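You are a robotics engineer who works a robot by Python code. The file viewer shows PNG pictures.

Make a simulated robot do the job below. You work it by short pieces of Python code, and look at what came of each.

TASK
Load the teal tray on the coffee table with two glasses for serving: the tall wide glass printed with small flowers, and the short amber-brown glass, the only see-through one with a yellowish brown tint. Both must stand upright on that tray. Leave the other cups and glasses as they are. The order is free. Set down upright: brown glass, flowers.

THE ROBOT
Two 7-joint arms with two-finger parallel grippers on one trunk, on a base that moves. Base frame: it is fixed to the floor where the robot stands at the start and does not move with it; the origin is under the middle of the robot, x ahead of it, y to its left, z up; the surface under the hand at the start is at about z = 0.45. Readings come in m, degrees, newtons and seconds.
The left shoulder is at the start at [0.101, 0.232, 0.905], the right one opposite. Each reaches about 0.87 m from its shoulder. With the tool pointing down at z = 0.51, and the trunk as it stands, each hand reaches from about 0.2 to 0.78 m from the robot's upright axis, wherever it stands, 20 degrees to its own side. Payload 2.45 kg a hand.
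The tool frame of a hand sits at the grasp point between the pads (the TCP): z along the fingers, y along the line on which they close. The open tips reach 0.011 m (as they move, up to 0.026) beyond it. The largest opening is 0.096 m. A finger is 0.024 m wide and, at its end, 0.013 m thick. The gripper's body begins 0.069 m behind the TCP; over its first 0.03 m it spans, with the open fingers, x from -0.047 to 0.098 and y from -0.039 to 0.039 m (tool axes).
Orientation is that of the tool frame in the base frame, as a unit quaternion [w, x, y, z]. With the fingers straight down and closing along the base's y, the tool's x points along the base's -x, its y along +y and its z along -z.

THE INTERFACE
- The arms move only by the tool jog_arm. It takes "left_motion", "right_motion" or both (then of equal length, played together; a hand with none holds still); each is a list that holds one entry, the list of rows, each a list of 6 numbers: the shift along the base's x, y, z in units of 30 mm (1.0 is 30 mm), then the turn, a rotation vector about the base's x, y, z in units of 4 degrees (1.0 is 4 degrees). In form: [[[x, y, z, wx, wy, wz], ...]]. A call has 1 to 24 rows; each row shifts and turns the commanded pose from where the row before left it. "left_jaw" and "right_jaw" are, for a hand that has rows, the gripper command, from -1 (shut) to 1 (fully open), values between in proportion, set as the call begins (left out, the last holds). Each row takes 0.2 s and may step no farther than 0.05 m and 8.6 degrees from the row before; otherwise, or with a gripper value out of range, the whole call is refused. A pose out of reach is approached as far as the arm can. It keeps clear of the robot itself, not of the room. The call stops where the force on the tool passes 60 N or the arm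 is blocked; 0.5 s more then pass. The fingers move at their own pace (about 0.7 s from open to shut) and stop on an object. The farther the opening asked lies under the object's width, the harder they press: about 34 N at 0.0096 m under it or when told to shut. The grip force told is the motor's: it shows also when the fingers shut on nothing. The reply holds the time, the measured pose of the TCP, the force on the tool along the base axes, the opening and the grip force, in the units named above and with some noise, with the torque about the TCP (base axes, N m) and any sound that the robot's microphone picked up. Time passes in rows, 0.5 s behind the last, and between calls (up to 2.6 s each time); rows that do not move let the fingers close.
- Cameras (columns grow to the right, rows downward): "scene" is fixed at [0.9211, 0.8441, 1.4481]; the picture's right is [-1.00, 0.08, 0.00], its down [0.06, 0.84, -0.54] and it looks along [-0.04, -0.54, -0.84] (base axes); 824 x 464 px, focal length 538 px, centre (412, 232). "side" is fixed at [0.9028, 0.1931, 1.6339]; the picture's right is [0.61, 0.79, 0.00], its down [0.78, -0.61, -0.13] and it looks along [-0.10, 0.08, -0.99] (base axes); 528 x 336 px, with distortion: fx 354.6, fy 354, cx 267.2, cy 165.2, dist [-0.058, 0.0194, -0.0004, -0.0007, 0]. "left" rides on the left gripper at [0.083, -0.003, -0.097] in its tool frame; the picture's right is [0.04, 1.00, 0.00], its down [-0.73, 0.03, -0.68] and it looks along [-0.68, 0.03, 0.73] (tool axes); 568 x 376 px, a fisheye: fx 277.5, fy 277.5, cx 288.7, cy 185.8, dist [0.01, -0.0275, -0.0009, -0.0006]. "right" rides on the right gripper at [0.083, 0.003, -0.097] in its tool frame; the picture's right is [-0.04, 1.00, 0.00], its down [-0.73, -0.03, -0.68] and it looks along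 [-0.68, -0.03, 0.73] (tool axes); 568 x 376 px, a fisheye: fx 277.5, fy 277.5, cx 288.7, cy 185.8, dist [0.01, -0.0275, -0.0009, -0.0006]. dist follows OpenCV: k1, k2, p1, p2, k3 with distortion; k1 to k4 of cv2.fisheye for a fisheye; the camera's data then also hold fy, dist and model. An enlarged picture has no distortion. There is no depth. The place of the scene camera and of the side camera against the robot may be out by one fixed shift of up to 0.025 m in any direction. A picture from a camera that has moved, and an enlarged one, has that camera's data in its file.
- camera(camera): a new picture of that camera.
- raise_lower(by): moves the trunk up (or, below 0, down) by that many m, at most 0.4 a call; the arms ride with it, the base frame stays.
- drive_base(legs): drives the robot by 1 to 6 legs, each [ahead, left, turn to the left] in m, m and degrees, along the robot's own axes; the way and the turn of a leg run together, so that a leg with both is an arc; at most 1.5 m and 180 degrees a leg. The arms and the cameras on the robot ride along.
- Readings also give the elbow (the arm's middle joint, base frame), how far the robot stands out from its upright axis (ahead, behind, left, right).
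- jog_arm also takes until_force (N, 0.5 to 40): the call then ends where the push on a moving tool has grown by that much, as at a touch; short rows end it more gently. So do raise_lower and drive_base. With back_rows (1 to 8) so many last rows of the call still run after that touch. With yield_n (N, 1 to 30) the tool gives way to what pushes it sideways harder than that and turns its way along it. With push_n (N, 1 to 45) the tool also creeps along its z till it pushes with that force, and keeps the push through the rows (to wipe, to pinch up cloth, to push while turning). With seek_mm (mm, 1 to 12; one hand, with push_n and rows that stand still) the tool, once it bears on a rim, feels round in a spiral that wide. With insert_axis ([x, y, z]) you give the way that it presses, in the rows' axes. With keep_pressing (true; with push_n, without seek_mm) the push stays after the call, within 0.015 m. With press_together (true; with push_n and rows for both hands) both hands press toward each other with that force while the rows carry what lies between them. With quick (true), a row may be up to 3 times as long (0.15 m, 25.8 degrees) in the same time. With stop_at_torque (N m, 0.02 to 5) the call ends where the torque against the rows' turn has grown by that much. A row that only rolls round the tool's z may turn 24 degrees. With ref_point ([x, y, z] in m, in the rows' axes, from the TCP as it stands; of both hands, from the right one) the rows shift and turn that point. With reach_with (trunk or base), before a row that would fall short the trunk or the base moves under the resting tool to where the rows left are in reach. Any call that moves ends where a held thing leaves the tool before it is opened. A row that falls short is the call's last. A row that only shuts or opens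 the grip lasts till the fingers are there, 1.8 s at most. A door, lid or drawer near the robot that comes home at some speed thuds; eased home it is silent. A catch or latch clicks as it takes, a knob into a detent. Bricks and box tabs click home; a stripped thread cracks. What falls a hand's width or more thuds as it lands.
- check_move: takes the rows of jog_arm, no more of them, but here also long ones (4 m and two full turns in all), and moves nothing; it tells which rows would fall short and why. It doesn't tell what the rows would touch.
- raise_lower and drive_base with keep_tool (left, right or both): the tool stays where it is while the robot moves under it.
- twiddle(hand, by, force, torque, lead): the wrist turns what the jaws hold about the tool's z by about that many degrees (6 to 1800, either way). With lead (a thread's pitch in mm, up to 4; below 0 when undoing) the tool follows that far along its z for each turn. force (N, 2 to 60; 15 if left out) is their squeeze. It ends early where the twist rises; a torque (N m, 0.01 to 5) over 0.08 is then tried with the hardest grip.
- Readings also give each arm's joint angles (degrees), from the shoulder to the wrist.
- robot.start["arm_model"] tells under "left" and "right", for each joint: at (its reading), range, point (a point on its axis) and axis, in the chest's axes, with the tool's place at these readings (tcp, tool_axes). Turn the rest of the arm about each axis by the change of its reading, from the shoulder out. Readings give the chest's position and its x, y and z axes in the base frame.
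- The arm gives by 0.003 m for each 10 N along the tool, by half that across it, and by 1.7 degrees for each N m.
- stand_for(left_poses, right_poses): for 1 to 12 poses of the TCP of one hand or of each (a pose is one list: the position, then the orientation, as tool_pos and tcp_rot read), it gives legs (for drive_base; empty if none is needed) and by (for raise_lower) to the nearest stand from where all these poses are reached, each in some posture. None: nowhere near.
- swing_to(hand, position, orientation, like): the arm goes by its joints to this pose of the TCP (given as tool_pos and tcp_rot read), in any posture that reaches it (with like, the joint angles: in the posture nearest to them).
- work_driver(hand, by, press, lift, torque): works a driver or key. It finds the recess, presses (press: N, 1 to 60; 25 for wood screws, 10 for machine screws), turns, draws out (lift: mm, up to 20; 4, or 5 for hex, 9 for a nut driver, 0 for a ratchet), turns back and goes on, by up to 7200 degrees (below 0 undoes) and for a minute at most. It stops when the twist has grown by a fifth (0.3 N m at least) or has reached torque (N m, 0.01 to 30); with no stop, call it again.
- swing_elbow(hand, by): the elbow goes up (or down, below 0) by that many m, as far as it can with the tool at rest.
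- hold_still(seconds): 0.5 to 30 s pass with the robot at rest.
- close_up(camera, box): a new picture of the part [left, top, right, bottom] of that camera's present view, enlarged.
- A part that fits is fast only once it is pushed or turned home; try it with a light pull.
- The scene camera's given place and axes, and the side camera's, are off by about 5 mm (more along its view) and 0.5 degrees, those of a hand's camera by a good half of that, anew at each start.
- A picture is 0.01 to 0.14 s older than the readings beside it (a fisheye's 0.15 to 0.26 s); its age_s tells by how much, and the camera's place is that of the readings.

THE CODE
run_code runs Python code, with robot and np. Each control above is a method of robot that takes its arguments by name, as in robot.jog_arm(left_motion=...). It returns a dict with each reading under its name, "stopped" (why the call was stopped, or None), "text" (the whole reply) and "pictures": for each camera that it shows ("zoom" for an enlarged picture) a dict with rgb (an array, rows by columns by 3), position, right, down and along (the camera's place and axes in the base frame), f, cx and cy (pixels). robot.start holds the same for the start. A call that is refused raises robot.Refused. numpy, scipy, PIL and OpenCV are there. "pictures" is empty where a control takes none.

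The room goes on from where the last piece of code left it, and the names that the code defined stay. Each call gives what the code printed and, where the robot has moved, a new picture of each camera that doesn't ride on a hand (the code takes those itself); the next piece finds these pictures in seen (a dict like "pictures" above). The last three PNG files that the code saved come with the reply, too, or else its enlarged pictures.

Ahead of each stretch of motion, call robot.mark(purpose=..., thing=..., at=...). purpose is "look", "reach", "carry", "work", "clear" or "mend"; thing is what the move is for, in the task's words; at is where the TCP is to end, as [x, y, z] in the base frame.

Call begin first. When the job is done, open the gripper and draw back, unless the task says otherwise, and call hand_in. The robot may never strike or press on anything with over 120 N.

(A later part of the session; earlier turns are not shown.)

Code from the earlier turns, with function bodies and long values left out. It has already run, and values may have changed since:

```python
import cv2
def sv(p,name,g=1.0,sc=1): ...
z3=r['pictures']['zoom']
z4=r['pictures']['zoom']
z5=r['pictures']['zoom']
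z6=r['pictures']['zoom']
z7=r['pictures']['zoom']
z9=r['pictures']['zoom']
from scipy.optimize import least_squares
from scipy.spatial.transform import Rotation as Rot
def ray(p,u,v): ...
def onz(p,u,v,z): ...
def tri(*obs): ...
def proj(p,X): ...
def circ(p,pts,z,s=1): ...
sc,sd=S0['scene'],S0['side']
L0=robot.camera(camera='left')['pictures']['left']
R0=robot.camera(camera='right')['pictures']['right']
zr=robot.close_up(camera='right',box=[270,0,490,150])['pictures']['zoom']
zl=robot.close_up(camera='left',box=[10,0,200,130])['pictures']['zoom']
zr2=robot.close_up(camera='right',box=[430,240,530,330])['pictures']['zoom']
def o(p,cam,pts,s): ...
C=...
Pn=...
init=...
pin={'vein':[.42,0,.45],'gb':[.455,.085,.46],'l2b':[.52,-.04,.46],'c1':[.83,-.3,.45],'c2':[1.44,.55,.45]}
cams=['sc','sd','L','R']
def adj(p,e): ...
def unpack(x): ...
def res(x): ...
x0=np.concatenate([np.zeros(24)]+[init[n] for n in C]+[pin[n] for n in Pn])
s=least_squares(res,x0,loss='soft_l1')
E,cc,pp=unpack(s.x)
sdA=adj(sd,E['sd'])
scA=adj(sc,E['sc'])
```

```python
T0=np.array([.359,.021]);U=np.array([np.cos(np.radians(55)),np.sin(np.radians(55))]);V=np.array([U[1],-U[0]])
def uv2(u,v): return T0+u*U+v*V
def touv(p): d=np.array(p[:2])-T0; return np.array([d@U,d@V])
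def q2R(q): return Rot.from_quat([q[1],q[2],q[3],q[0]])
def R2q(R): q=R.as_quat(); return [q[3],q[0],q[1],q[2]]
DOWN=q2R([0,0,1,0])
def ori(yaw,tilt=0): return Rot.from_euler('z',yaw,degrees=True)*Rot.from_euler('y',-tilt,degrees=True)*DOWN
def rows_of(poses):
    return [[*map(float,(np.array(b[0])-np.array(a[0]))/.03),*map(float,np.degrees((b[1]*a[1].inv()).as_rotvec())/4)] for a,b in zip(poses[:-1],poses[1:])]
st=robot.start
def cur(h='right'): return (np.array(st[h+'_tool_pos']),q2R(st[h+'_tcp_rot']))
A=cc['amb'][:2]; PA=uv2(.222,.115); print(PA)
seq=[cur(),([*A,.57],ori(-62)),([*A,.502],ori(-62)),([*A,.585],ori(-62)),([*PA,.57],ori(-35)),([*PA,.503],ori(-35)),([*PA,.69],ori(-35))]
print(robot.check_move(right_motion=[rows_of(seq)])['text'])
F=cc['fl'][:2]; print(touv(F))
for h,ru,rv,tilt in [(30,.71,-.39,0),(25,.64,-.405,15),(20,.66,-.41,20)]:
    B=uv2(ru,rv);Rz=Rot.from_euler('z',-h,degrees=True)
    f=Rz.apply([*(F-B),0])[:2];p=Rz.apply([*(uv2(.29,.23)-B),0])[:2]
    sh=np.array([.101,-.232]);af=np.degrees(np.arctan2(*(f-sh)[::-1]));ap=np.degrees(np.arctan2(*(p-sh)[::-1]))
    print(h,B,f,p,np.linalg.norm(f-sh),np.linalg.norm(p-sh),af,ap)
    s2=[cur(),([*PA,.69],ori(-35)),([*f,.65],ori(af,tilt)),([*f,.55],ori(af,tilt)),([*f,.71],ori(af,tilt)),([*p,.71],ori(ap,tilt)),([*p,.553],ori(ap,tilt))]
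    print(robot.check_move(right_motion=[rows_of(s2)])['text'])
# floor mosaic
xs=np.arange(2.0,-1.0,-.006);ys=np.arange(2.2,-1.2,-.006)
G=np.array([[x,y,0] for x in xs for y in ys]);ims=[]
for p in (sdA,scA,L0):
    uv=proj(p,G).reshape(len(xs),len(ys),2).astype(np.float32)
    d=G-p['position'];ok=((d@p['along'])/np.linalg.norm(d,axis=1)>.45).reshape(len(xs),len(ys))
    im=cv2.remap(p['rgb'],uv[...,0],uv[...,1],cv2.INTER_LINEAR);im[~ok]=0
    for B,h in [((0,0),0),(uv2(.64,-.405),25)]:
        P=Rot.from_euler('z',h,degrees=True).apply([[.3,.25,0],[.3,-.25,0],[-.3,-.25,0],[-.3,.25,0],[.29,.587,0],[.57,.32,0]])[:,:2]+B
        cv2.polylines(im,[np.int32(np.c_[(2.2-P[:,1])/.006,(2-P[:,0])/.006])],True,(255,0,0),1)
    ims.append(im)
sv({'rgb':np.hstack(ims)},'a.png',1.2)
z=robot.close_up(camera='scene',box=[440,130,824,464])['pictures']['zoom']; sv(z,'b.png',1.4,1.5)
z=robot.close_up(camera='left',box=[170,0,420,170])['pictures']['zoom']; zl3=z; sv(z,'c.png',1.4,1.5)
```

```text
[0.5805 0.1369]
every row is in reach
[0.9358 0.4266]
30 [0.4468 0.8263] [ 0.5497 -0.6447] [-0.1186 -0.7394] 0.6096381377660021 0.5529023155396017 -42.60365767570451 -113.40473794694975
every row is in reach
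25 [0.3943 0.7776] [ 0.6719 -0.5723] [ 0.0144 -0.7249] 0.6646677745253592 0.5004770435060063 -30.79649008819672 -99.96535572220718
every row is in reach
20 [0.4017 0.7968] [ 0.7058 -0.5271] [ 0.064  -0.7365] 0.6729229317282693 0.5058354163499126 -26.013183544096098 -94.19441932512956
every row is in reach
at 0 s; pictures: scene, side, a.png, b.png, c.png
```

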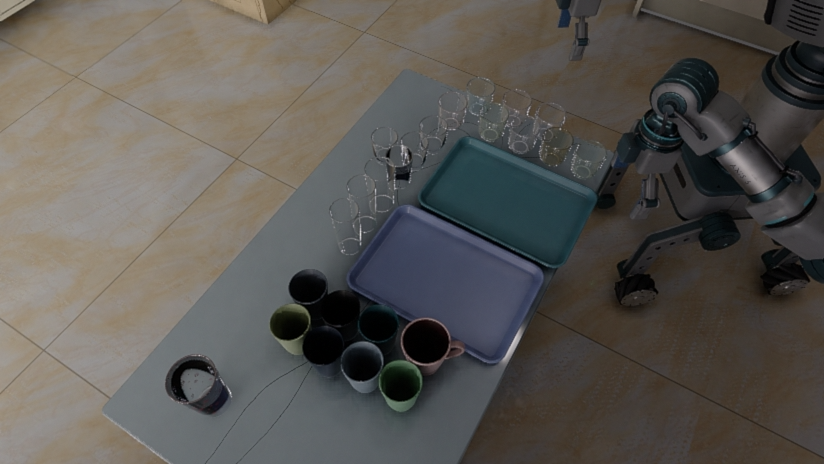

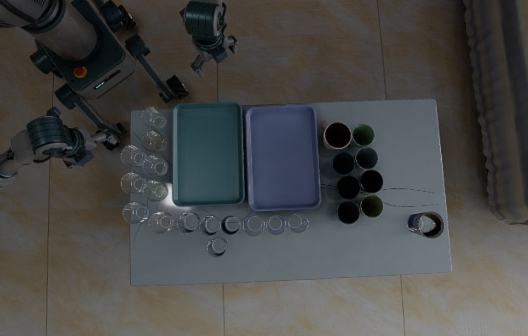

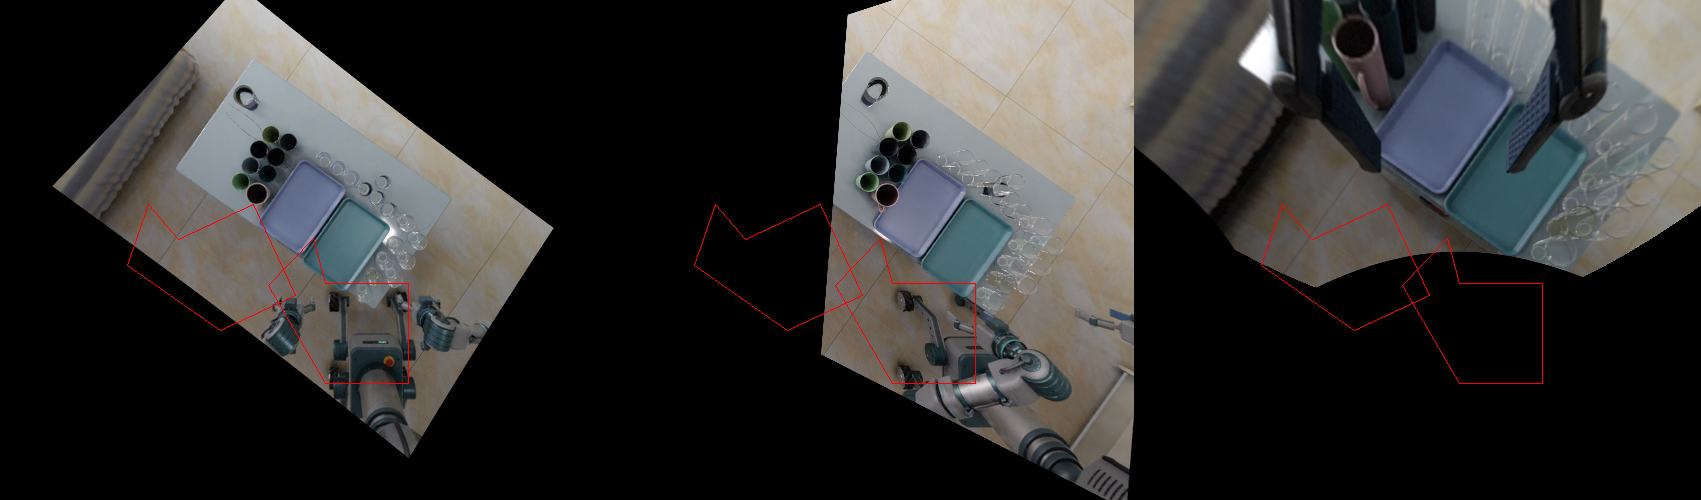

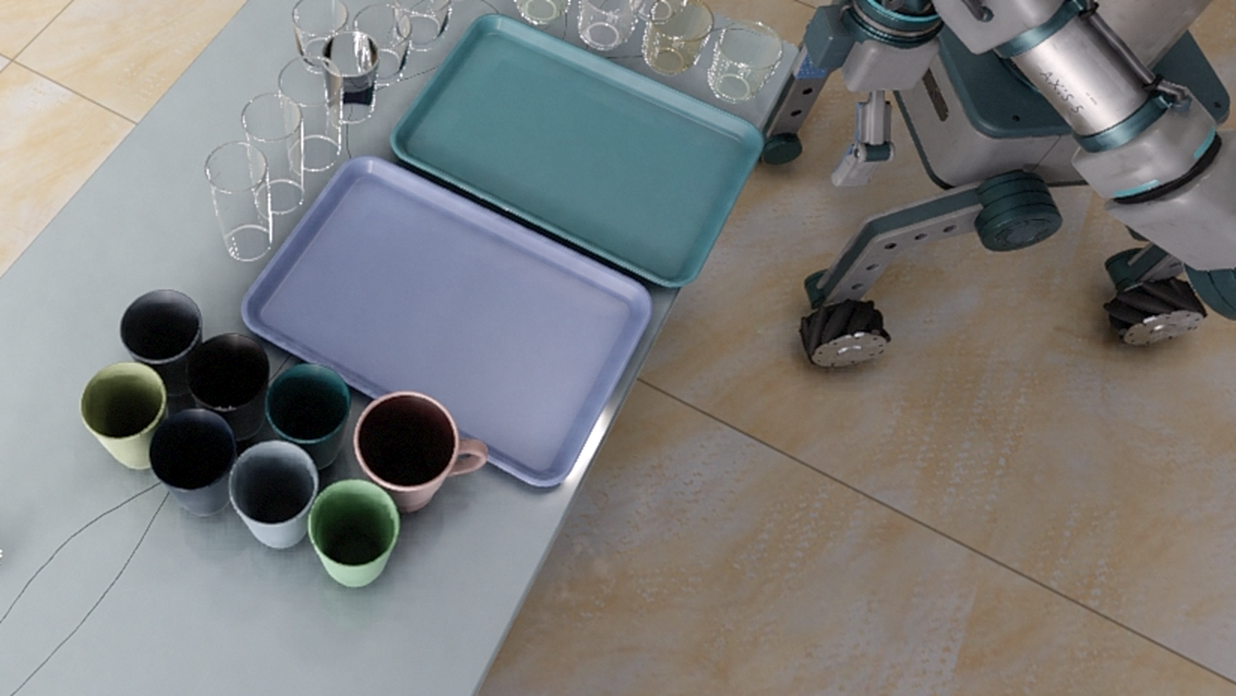

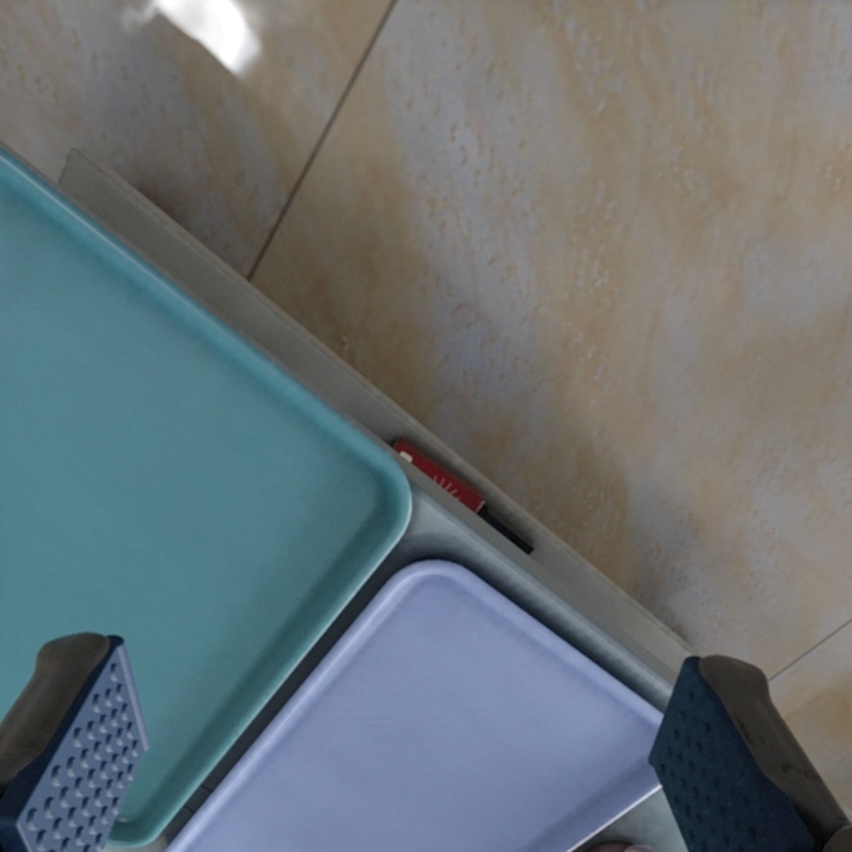

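```python
from scipy.interpolate import BSpline
from scipy.spatial.transform import Slerp
def ease(n,ramp=.3):
    t=np.linspace(0,1,2001);v=np.minimum(1,np.minimum(t,1-t)/ramp);v=np.sin(v*np.pi/2)
    s=np.cumsum(v);s=(s-s[0])/(s[-1]-s[0]);return np.interp(np.linspace(0,1,n+1),t,s)
def path(ctrl,Ra,Rb,n,rs=(0,1),ramp=.3,rf=None):
    c=np.array(ctrl,float);k=min(2,len(c)-1)
    kn=np.r_[[0]*k,np.linspace(0,1,len(c)-k+1),[1]*k]
    P=BSpline(kn,c,k)(np.linspace(0,1,2001));L=np.r_[0,np.cumsum(np.linalg.norm(np.diff(P,axis=0),axis=1))];L/=L[-1]
    s=ease(n,ramp);Q=np.stack([np.interp(s,L,P[:,i]) for i in range(3)],1)
    w=np.clip((s-rs[0])/(rs[1]-rs[0]),0,1)
    sl=rf or Slerp([0,1],Rot.concatenate([Ra,Rb]))
    return [(Q[i],sl(w[i])) for i in range(n+1)]
def show(r,h='right'):
    print('stopped',r['stopped'],'t',r['t'])
    for k in ('tool_pos','tcp_rot','wrist_force','moment','finger_gap','gripper_force','joint angles','elbow'): print(' ',k,r[h+'_'+k])
    for l in r['text'].split('\n'):
        if not l.startswith(('left_','right_','t:')): print(' ',l)
def go(poses=None,rows=None,**kw):
    global st
    if rows is None: rows=rows_of(poses)
    st=robot.jog_arm(right_motion=[rows],**kw);show(st);return st
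p0,Ra=cur()
robot.mark(purpose='reach',thing='the short amber-brown glass',at=[*map(float,A),.502])
go(path([p0,[*A,.64],[*A,.562]],Ra,ori(-62),12,rs=(0,.95)))
R1=robot.camera(camera='right')['pictures']['right'];sv(R1,'a.png',1.2,2)
zr1=robot.close_up(camera='right',box=[170,60,410,260])['pictures']['zoom'];sv(zr1,'b.png',1.3,2)
print({k:v for k,v in zr1.items() if k!='rgb'})
```

```text
stopped None t 3.5
  tool_pos [0.5181, 0.0282, 0.5622]
  tcp_rot [0.0, 0.515, 0.857, -0.003]
  wrist_force [-0.3, -0.3, 0.5]
  moment [0.01, 0.0, 0.01]
  finger_gap 0.0961
  gripper_force 0.1
  joint angles [88.9, 12.1, -81.6, 91.3, 65.9, -93.4, 138.7]
  elbow [0.4149, -0.2763, 0.7684]
  right joints allow a turn about the tool's z of: [50.0, -310.0]
  trunk travel left (down, up): [-0.08, 0.487]
  robot x, y, heading: [-0.0021, 0.0002, 0.1]
  stands out: [0.583, 0.296, 0.587, 0.336]
  chest position: [0.0893, 0.0028, 0.9116]
  chest axes: [[0.9159, -0.0009, -0.4014], [0.0, 1.0, -0.0021], [0.4014, 0.002, 0.9159]]
{'position': array([0.4835, 0.1039, 0.6588]), 'right': array([ 0.8998,  0.4364, -0.0068]), 'down': array([ 0.3233, -0.6559,  0.6822]), 'along': array([ 0.2933, -0.6159, -0.7312]), 'f': 568.3, 'cx': 280.3, 'cy': 349.5, 'age_s': 0.187}
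at 4 s; pictures: scene, side, a.png, b.png
```

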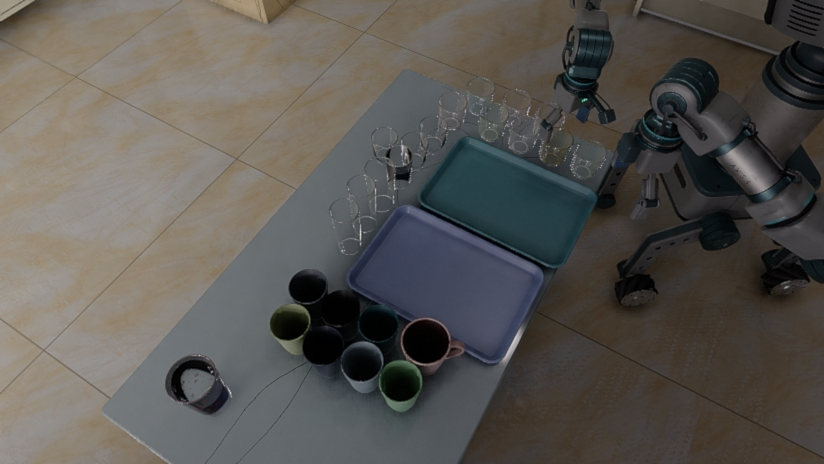

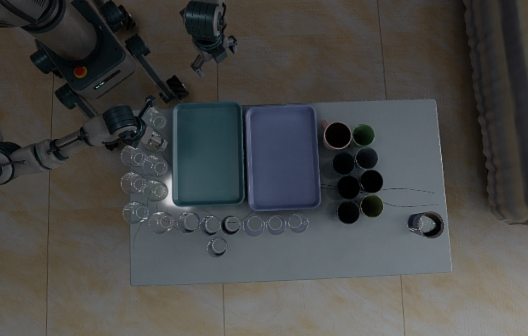

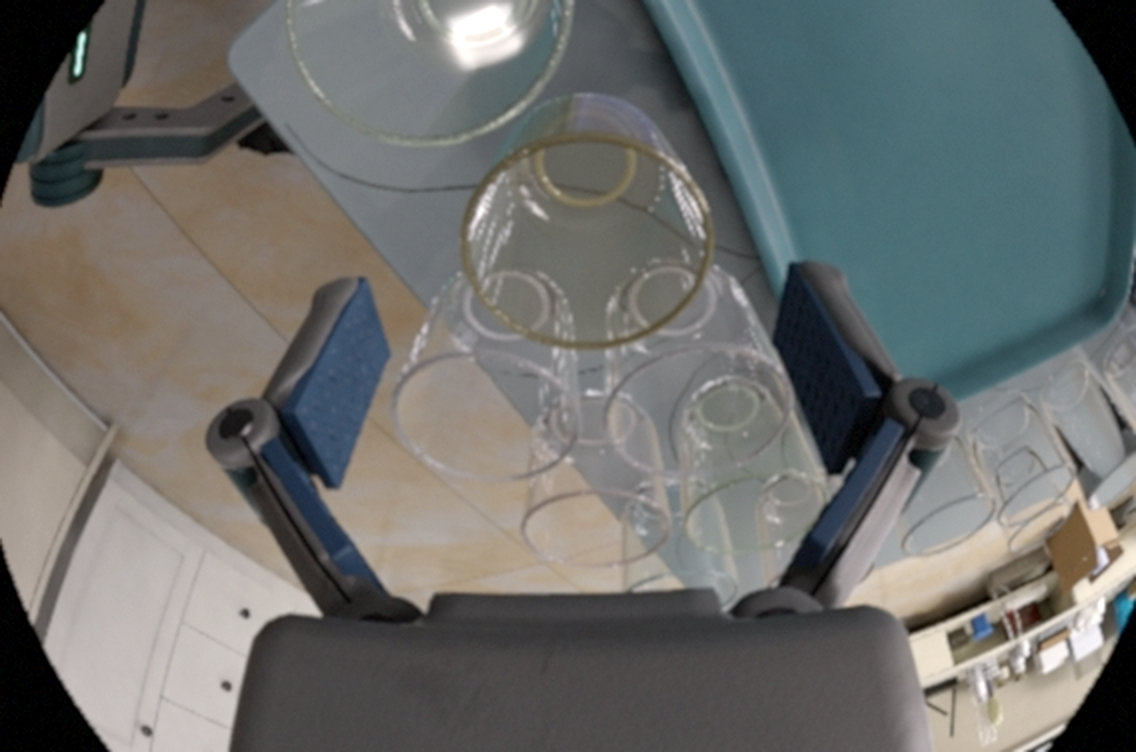

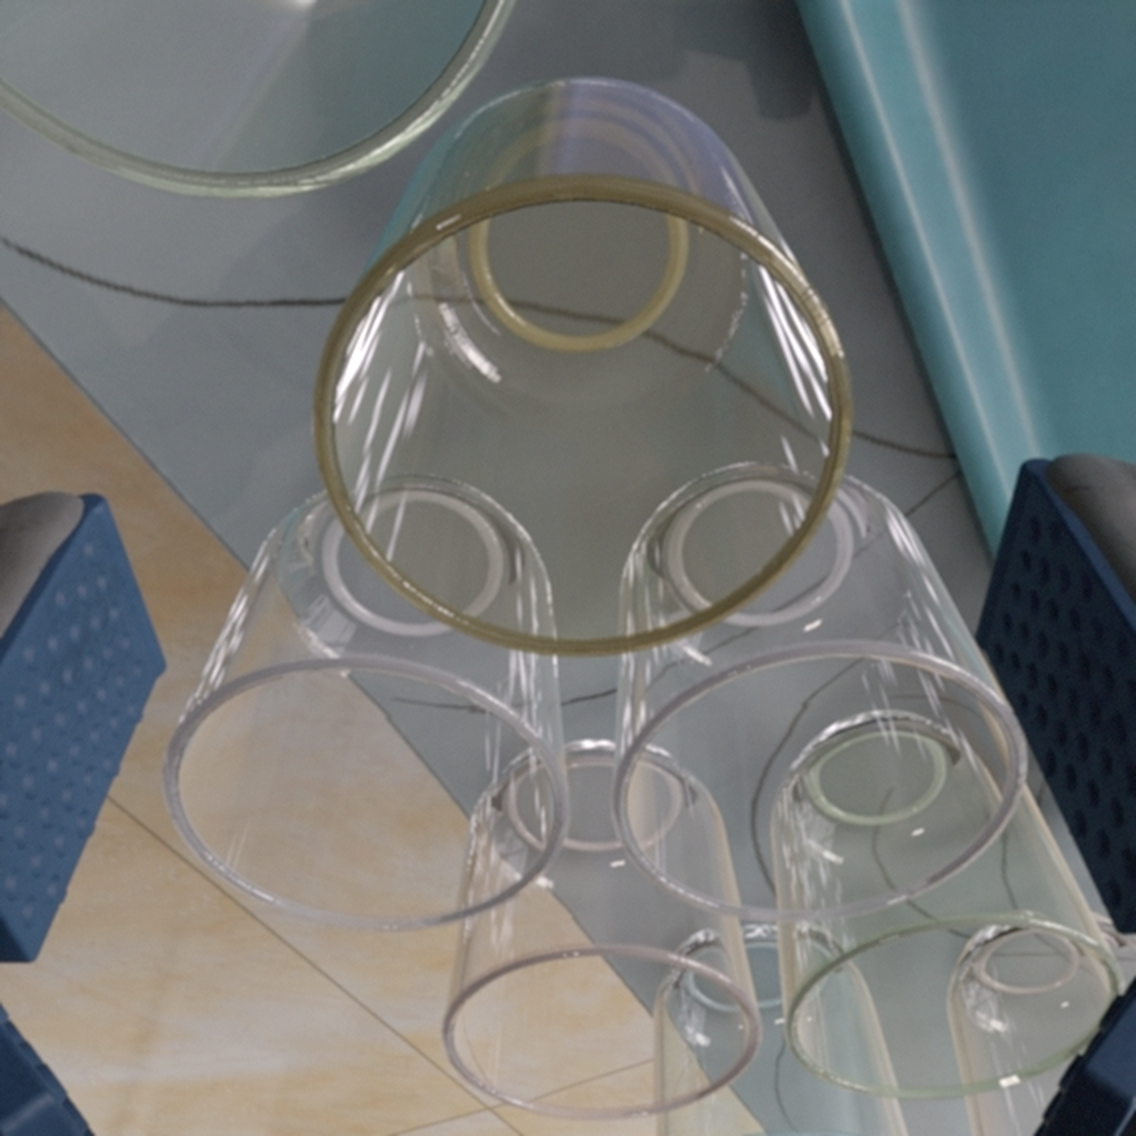

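```python
pts=[(322,425),(585,186),(842,405),(580,646),(400,256),(770,250),(400,588),(765,578)]
for z in (.52,.524,.528): print(z,circ(zr1,pts,z,2),circ(zr,[(355,690),(520,514),(609,610),(445,778),(400,573),(565,715)],z,2))
# finger pad tips
for uv in [(100,495),(165,665),(1026,462),(978,645)]: print(onz(zr1,uv[0]/2,uv[1]/2,.5622-.011))
# tray rim highlight line
for z in (.46,.47,.48): print(z,touv(onz(zr1,905/2,200/2,z)),touv(onz(zr,705/2,495/2,z)),touv(onz(adj(z9,E['sd']),716/2,300/2,z)))
print('tray floor edge',touv(onz(adj(z9,E['sd']),765/2,300/2,.453)))
```

```text
0.52 (array([0.5212, 0.0304, 0.0357]), np.float64(0.0003379947376110768)) (array([0.5191, 0.0314, 0.0347]), np.float64(0.00014377001489346706))
0.524 (array([0.5201, 0.0325, 0.0347]), np.float64(0.0003282542552591843)) (array([0.5179, 0.0298, 0.0342]), np.float64(0.00014172492222071912))
0.528 (array([0.5191, 0.0347, 0.0336]), np.float64(0.0003185137729072825)) (array([0.5166, 0.0282, 0.0337]), np.float64(0.00013967982954798518))
[0.4671 0.0185 0.5512]
[ 0.4793 -0.0035  0.5512]
[0.5565 0.067  0.5512]
[0.5689 0.0443 0.5512]
0.46 [0.1553 0.1429] [0.1526 0.0562] [0.1471 0.11  ]
0.47 [0.1545 0.1385] [0.147  0.0581] [0.1497 0.1121]
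0.48 [0.1537 0.134 ] [0.1413 0.0599] [0.1523 0.1142]
tray floor edge [0.1615 0.1092]
at 4 s; pictures: none, as the robot has not moved
```

```python
A=np.array([.5195,.0298])
p0,Ra=cur()
go(path([p0,[*A,.502]],Ra,ori(-62),6))
Z=[[0.]*6]
if st['stopped'] is None: go(rows=Z*2,right_jaw=.062/.048-1)
sv(robot.camera(camera='right')['pictures']['right'],'a.png',1.2,2)
```

```text
stopped None t 5.0
  tool_pos [0.5202, 0.0298, 0.5042]
  tcp_rot [0.002, 0.513, 0.858, 0.001]
  wrist_force [0.4, 0.3, -0.8]
  moment [0.01, 0.02, 0.02]
  finger_gap 0.0961
  gripper_force 0.1
  joint angles [84.0, 11.1, -84.1, 86.1, 60.8, -87.7, 135.9]
  elbow [0.4025, -0.267, 0.7408]
  right joints allow a turn about the tool's z of: [80.0, -310.0]
  trunk travel left (down, up): [-0.08, 0.487]
  robot x, y, heading: [-0.0021, 0.0002, 0.1]
  stands out: [0.584, 0.296, 0.587, 0.331]
  chest position: [0.0893, 0.0028, 0.9116]
  chest axes: [[0.9159, -0.0009, -0.4014], [0.0, 1.0, -0.0022], [0.4014, 0.002, 0.9159]]
stopped None t 6.0
  tool_pos [0.5206, 0.0299, 0.5045]
  tcp_rot [0.002, 0.514, 0.858, 0.001]
  wrist_force [0.8, -0.9, 3.1]
  moment [0.01, -0.01, 0.03]
  finger_gap 0.0682
  gripper_force 19.0
  joint angles [84.0, 11.0, -84.0, 86.0, 60.8, -87.7, 135.9]
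  elbow [0.4011, -0.2689, 0.7408]
  right joints allow a turn about the tool's z of: [80.0, -310.0]
  trunk travel left (down, up): [-0.08, 0.487]
  robot x, y, heading: [-0.0021, 0.0002, 0.1]
  stands out: [0.571, 0.296, 0.587, 0.33]
  chest position: [0.0891, 0.0027, 0.9116]
  chest axes: [[0.916, -0.0009, -0.4011], [0.0, 1.0, -0.0021], [0.4011, 0.0019, 0.916]]
at 6 s; pictures: scene, side, a.png
```

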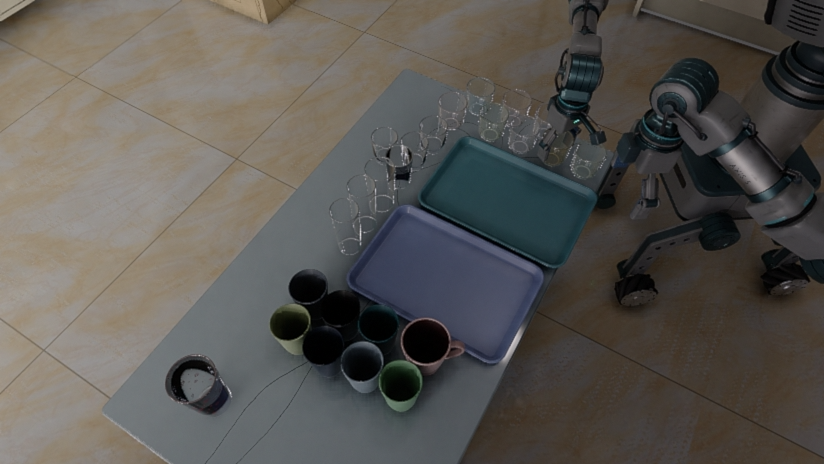

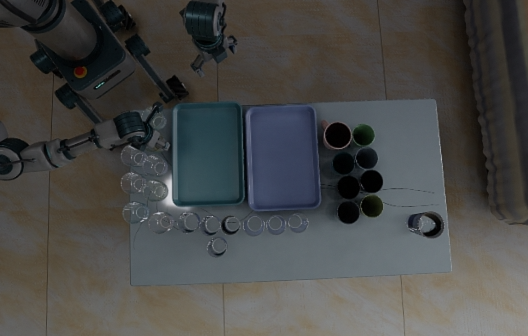

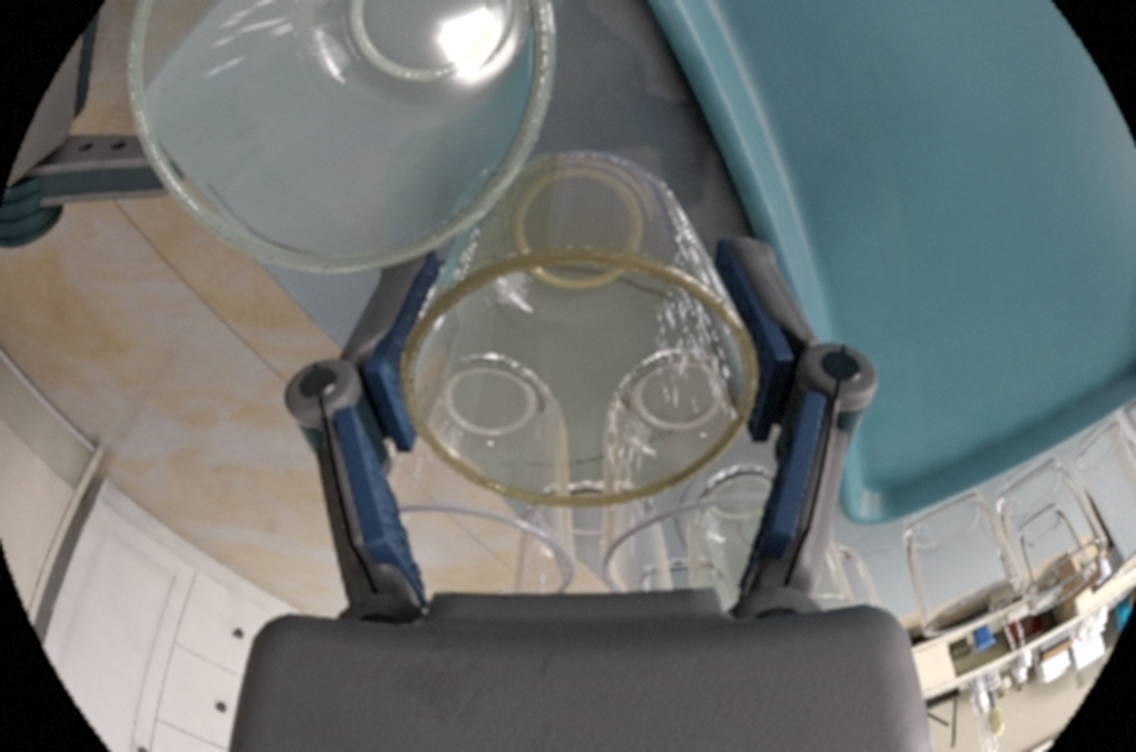

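```python
p0,Ra=cur()
robot.mark(purpose='carry',thing='the short amber-brown glass',at=[*map(float,PA),.507])
P=path([p0,[*p0[:2],.592],[*PA,.592],[*PA,.519]],Ra,Rot.from_euler('z',17,degrees=True)*Ra,15,rs=(.3,.9))
ck=robot.check_move(right_motion=[rows_of(P)])['text'];print(ck)
if ck.startswith('every'): go(P)
sv(robot.camera(camera='right')['pictures']['right'],'a.png',1.2,2)
sv(robot.close_up(camera='scene',box=[450,90,630,230])['pictures']['zoom'],'b.png',1.3)
```

```text
every row is in reach
stopped None t 9.5
  tool_pos [0.5808, 0.1366, 0.5185]
  tcp_rot [0.003, 0.383, 0.924, 0.001]
  wrist_force [-1.1, 0.0, -1.8]
  moment [-0.01, 0.03, -0.01]
  finger_gap 0.0681
  gripper_force 18.4
  joint angles [89.7, -12.1, -83.3, 50.2, 64.4, -83.5, 107.4]
  elbow [0.4037, -0.1334, 0.7772]
  right joints allow a turn about the tool's z of: [70.0, -280.0]
  trunk travel left (down, up): [-0.08, 0.487]
  robot x, y, heading: [-0.0021, 0.0002, 0.1]
  stands out: [0.63, 0.296, 0.588, 0.296]
  chest position: [0.0884, 0.0029, 0.9114]
  chest axes: [[0.9162, -0.0012, -0.4007], [0.0, 1.0, -0.0032], [0.4007, 0.0029, 0.9162]]
at 9 s; pictures: scene, side, a.png, b.png
```

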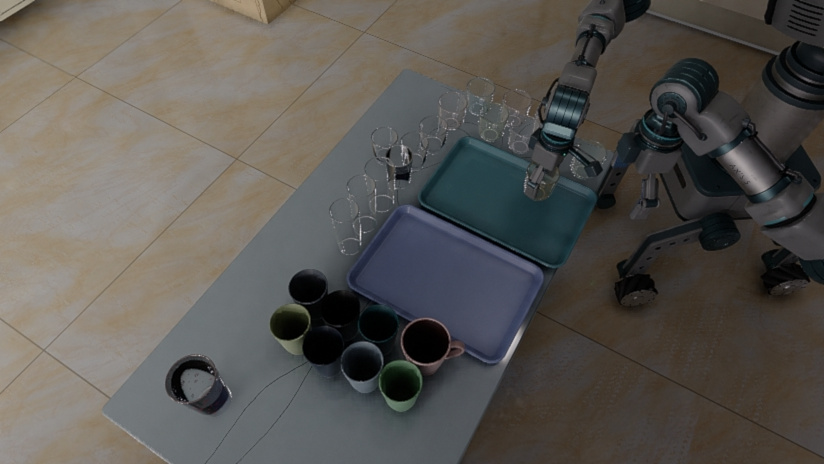

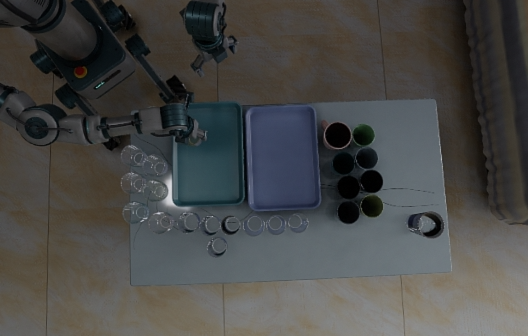

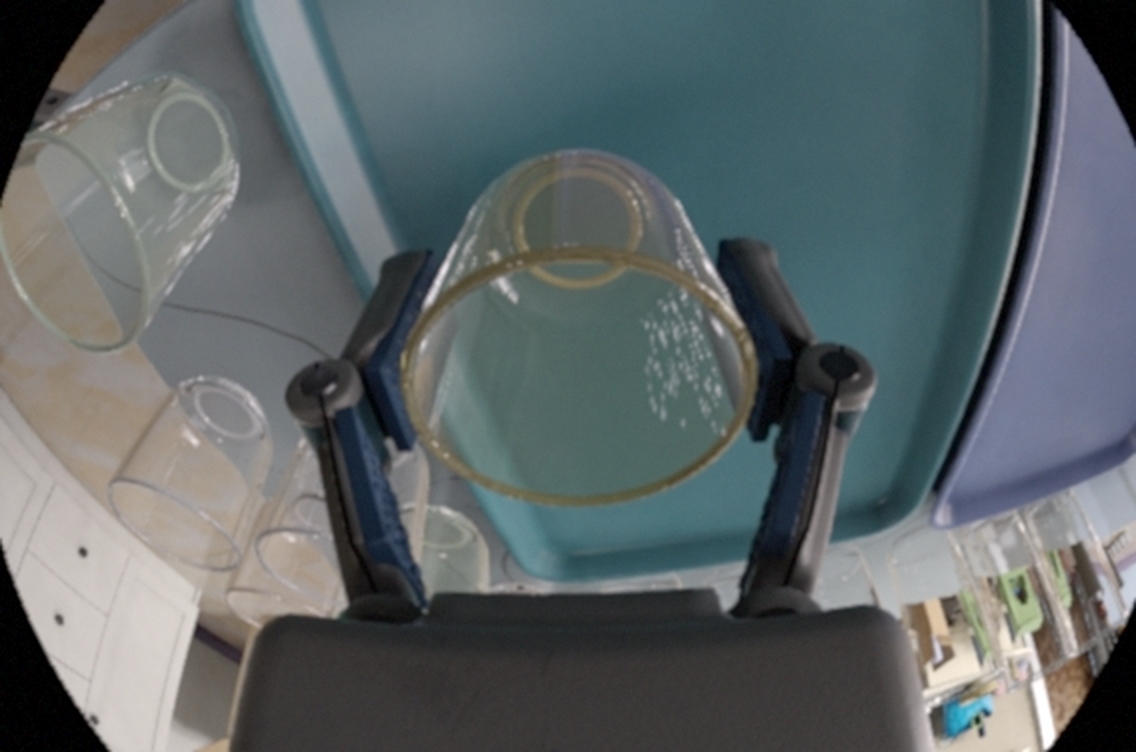

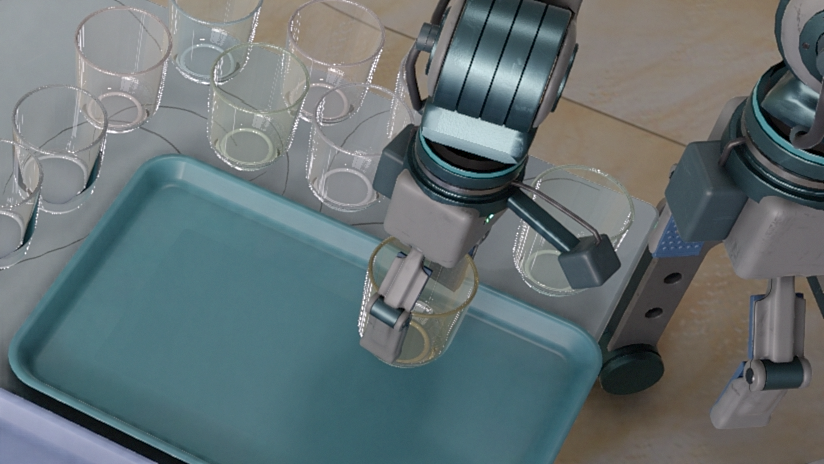

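```python
go(rows=[[0,0,-.003/.03,0,0,0]]*2+[[0,0,-.002/.03,0,0,0]]*6,until_force=3)
```

```text
stopped stopped in row 7 (right hand): the force on the tool changed by as much as was asked; the commanded pose now lies on the row's line, as far along as the tool got t 11.3
  tool_pos [0.5803, 0.1373, 0.5074]
  tcp_rot [0.003, 0.383, 0.924, 0.001]
  wrist_force [1.1, 0.4, -1.9]
  moment [0.02, -0.01, -0.01]
  finger_gap 0.0681
  gripper_force 18.4
  joint angles [88.6, -12.9, -83.6, 48.2, 63.7, -82.2, 106.4]
  elbow [0.4018, -0.1252, 0.7735]
  right joints allow a turn about the tool's z of: [70.0, -280.0]
  trunk travel left (down, up): [-0.08, 0.486]
  robot x, y, heading: [-0.0021, 0.0002, 0.1]
  stands out: [0.631, 0.296, 0.588, 0.296]
  chest position: [0.0883, 0.0029, 0.9114]
  chest axes: [[0.9162, -0.0013, -0.4007], [0.0, 1.0, -0.0032], [0.4007, 0.0029, 0.9162]]
  stopped in row 7 (right hand): the force on the tool changed by as much as was asked; the commanded pose now lies on the row's line, as far along as the tool got
at 11 s; pictures: scene, side
```

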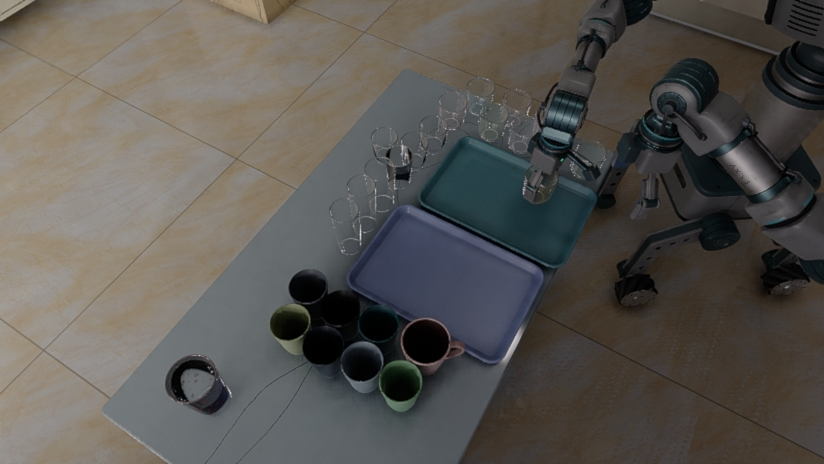

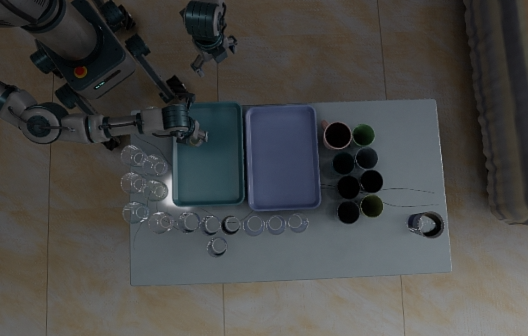

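```python
p0,Ra=cur()
robot.mark(purpose='clear',thing='the short amber-brown glass',at=[.60,.07,.665])
P=path([p0,[*p0[:2],.57],[*p0[:2],.64],[.60,.07,.665]],Ra,ori(-40),9,rs=(.4,1))
go(rows=Z*3+rows_of(P),right_jaw=1)
sv(robot.close_up(camera='scene',box=[450,90,630,230])['pictures']['zoom'],'b.png',1.3)
# plan the drive
def body_leg(p,h,p2,h2):
    th=np.radians(h2-h);d=Rot.from_euler('z',-(h+h2)/2,degrees=True).apply([*(np.array(p2)-p),0])[:2]
    k=1 if abs(th)<1e-6 else (th/2)/np.sin(th/2)
    return [float(d[0]*k),float(d[1]*k),float(h2-h)]
def sim(legs,p=(0,0),h=0,arc=True):
    p=np.array(p,float)
    for a,l,t in legs:
        h0=h
        for i in range(60):
            p=p+Rot.from_euler('z',h+t/120 if arc else h0,degrees=True).apply([a/60,l/60,0])[:2];h+=t/60
            if i%10==9:
                W=Rot.from_euler('z',h,degrees=True).apply([[.3,-.25,0],[-.3,-.25,0],[.3,.25,0]])[:,:2]+p
                print(p,round(h),*[touv(w) for w in W])
B=uv2(.64,-.405);M=np.array([0.0,.31])
legs=[body_leg(np.zeros(2),0,M,25),body_leg(M,25,B,25)];print(legs);sim(legs);print();sim(legs[:1],arc=False)
```

```text
stopped None t 14.4
  tool_pos [0.6014, 0.0688, 0.6644]
  tcp_rot [0.0, 0.343, 0.939, 0.0]
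  wrist_force [0.6, 0.0, -1.1]
  moment [0.0, 0.02, -0.01]
  finger_gap 0.096
  gripper_force 0.2
  joint angles [99.9, 0.6, -74.3, 69.0, 71.6, -98.9, 105.1]
  elbow [0.4394, -0.2041, 0.8363]
  right joints allow a turn about the tool's z of: [70.0, -270.0]
  trunk travel left (down, up): [-0.08, 0.486]
  robot x, y, heading: [-0.0021, 0.0002, 0.1]
  stands out: [0.651, 0.296, 0.587, 0.292]
  chest position: [0.0894, 0.0022, 0.9123]
  chest axes: [[0.9163, -0.001, -0.4006], [0.0, 1.0, -0.0025], [0.4006, 0.0023, 0.9163]]
[[0.06763150851478025, 0.3050660205731122, 25.0], [0.554984076325136, 0.25709738211419486, 0.0]]
[0.0094 0.0512] 4 [-0.1801  0.0868] [-0.5591 -0.3784] [ 0.2075 -0.229 ]
[0.0151 0.103 ] 8 [-0.1061  0.061 ] [-0.5178 -0.3754] [ 0.2576 -0.2821]
[0.017 0.155] 12 [-0.0341  0.03  ] [-0.4765 -0.3754] [ 0.3037 -0.3387]
[0.0151 0.207 ] 17 [ 0.0354 -0.0063] [-0.4353 -0.3784] [ 0.3455 -0.3985]
[0.0094 0.2588] 21 [ 0.1021 -0.0474] [-0.3943 -0.3844] [ 0.3829 -0.4611]
[-0.    0.31] 25 [ 0.1656 -0.0933] [-0.354  -0.3933] [ 0.4156 -0.5263]
[0.0657 0.3879] 25 [ 0.2672 -0.0842] [-0.2525 -0.3842] [ 0.5172 -0.5172]
[0.1314 0.4659] 25 [ 0.3687 -0.0751] [-0.1509 -0.3751] [ 0.6187 -0.5081]
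[0.1972 0.5438] 25 [ 0.4702 -0.0659] [-0.0494 -0.3659] [ 0.7202 -0.4989]
[0.2629 0.6217] 25 [ 0.5717 -0.0568] [ 0.0521 -0.3568] [ 0.8217 -0.4898]
[0.3286 0.6996] 25 [ 0.6733 -0.0476] [ 0.1537 -0.3476] [ 0.9233 -0.4806]
[0.3943 0.7776] 25 [ 0.7748 -0.0385] [ 0.2552 -0.3385] [ 1.0248 -0.4715]

[0.0113 0.0508] 4 [-0.1794  0.0885] [-0.5583 -0.3767] [ 0.2083 -0.2273]
[0.0225 0.1017] 8 [-0.1029  0.0679] [-0.5146 -0.3685] [ 0.2608 -0.2752]
[0.0338 0.1525] 12 [-0.0265  0.0452] [-0.4689 -0.3602] [ 0.3113 -0.3235]
[0.0451 0.2034] 17 [0.0496 0.0204] [-0.421  -0.3517] [ 0.3597 -0.3718]
[0.0564 0.2542] 21 [ 0.1253 -0.0063] [-0.3712 -0.3433] [ 0.4061 -0.4201]
[0.0676 0.3051] 25 [ 0.2004 -0.0351] [-0.3192 -0.3351] [ 0.4504 -0.4681]
at 14 s; pictures: scene, side, b.png
```

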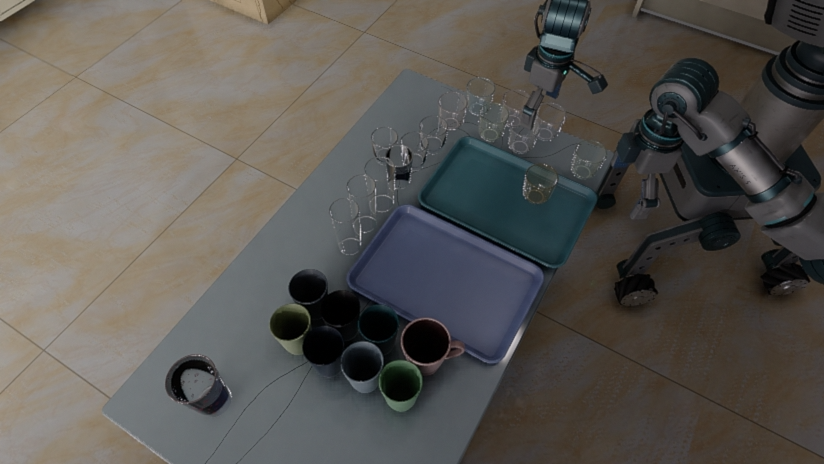

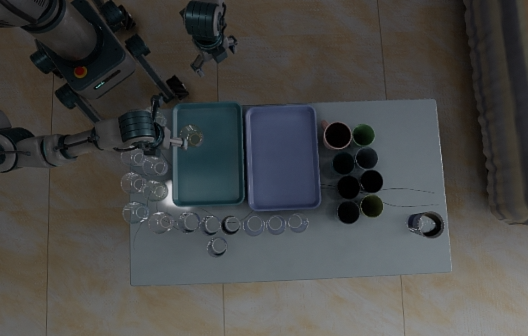

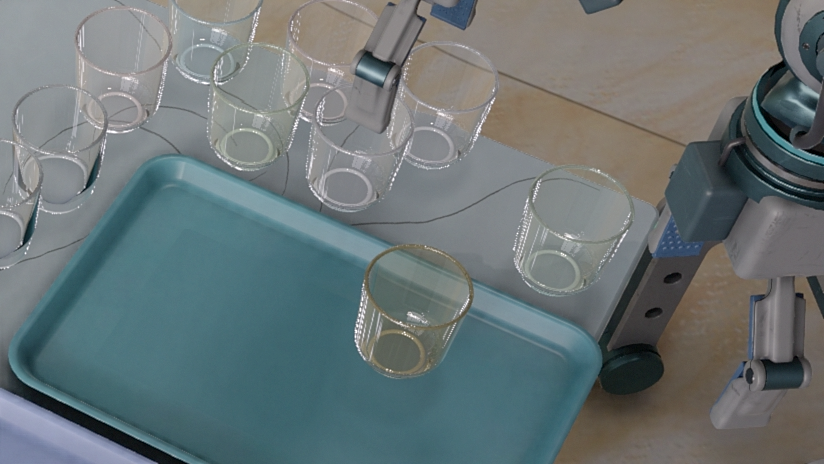

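```python
robot.mark(purpose='reach',thing='the tall wide glass printed with small flowers',at=[*map(float,F),.563])
B=uv2(.65,-.405);M=np.array([-.045,.30])
def base(): b=st['robot x, y, heading'];return np.array(b[:2]),b[2]
st=robot.drive_base(legs=[body_leg(*base(),M,25)]);show(st)
if st['stopped'] is None and np.linalg.norm(base()[0]-M)<.09:
    st=robot.drive_base(legs=[body_leg(*base(),B,base()[1])]);show(st)
print(touv(base()[0]))
```

```text
stopped None t 17.0
  tool_pos [0.4829, 0.6071, 0.6643]
  tcp_rot [-0.003, 0.14, 0.99, 0.0]
  wrist_force [-0.2, 0.1, 0.5]
  moment [0.0, 0.0, 0.0]
  finger_gap 0.096
  gripper_force 0.0
  joint angles [99.8, 0.6, -74.3, 68.9, 71.7, -98.9, 105.0]
  elbow [0.4434, 0.2878, 0.8358]
  trunk travel left (down, up): [-0.08, 0.486]
  robot x, y, heading: [-0.0435, 0.301, 23.6]
  stands out: [0.652, 0.309, 0.588, 0.292]
  chest position: [0.0402, 0.3387, 0.9123]
  chest axes: [[0.8381, 0.3703, -0.4006], [-0.4053, 0.9142, -0.003], [0.3651, 0.1649, 0.9163]]
stopped None t 20.6
  tool_pos [0.9225, 1.0812, 0.6643]
  tcp_rot [-0.003, 0.149, 0.989, 0.001]
  wrist_force [-0.3, 0.2, 0.0]
  moment [0.04, 0.02, 0.02]
  finger_gap 0.096
  gripper_force 0.0
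  joint angles [99.8, 0.8, -74.2, 69.2, 71.7, -98.9, 105.0]
  elbow [0.8772, 0.763, 0.8333]
  trunk travel left (down, up): [-0.081, 0.486]
  robot x, y, heading: [0.3937, 0.7854, 22.7]
  stands out: [0.652, 0.306, 0.587, 0.292]
  chest position: [0.4756, 0.8222, 0.9118]
  chest axes: [[0.8447, 0.3553, -0.4002], [-0.389, 0.9212, -0.0031], [0.3676, 0.1583, 0.9164]]
[ 0.6461 -0.41  ]
at 21 s; pictures: scene, side
```

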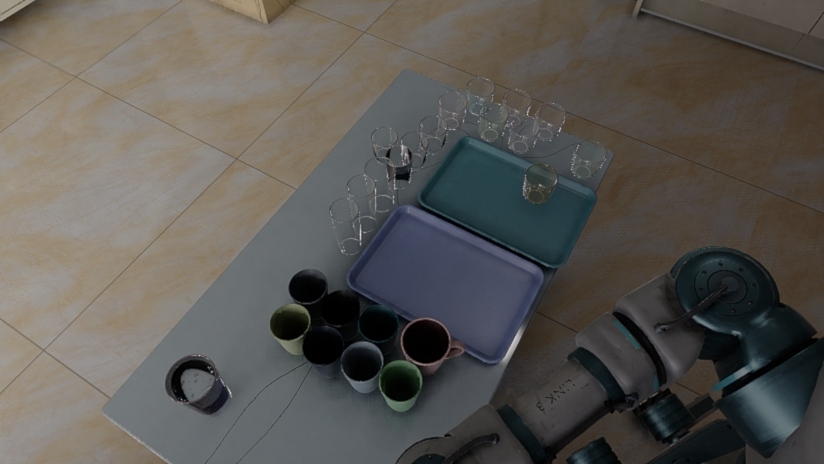

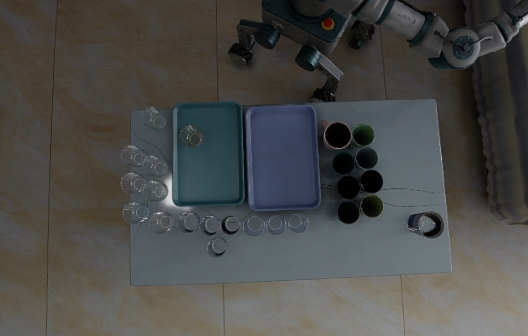

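```python
Rg=ori(-6,18);G=np.array([*F,.563]);pre=G-.066*Rg.apply([0,0,1])
PF=uv2(.285,.225);print(PF,pre)
p0,Ra=cur()
P=path([p0,[*(pre[:2]+[-.03,.03]),.685],pre],Ra,Rg,20,rs=(0,.9),ramp=.22)
rw=np.array(rows_of(P));print(np.linalg.norm(rw[:,:3],axis=1).max()*.03)
print(robot.check_move(right_motion=[rw.tolist()])['text'])
s2=[cur(),(pre,Rg),(G,Rg),([*F,.72],Rg),([*PF,.72],ori(-76,18)),([*PF,.566],ori(-76,18))]
print(robot.check_move(right_motion=[rows_of(s2)])['text'])
for ex in (.03,.06,.15): print(ex,robot.check_move(right_motion=[rows_of([cur(),(G+[ex,0,0],Rg)])])['text'])
print(proj(sdA,p0+[0,0,.24]),proj(sdA,p0))
R2=robot.camera(camera='right')['pictures']['right'];print(proj(R2,[[*F,.584],[.9667,.8879,.45],[1.446,.5453,.45]])*2);sv(R2,'a.png',1.2,2)
```

```text
[0.7068 0.1254] [1.2249 0.545  0.6258]
0.03710550645990533
every row is in reach
every row is in reach
0.03 every row is in reach
0.06 right hand would fall short: row 1 (row 1: the arm is stretched; short by 0.028 m and 1.0 degrees; the last pose is in reach with the trunk moved by -0.05 m; with reach_with the robot looks for a place from which the rows are in reach)
0.15 right hand would fall short: row 1 (row 1: the arm is stretched; short by 0.182 m and 5.0 degrees; no clear posture reaches the last pose from here; it does with the base 0.2 m ahead and 0.0 to the left; with reach_with the robot looks for a place from which the rows are in reach)
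[[576.3855 -25.0656]] [[507.2188  27.1184]]
[[233.2789 625.225 ]
 [333.1888 266.76  ]
 [355.1793 601.7584]]
at 21 s; pictures: scene, side, a.png
```

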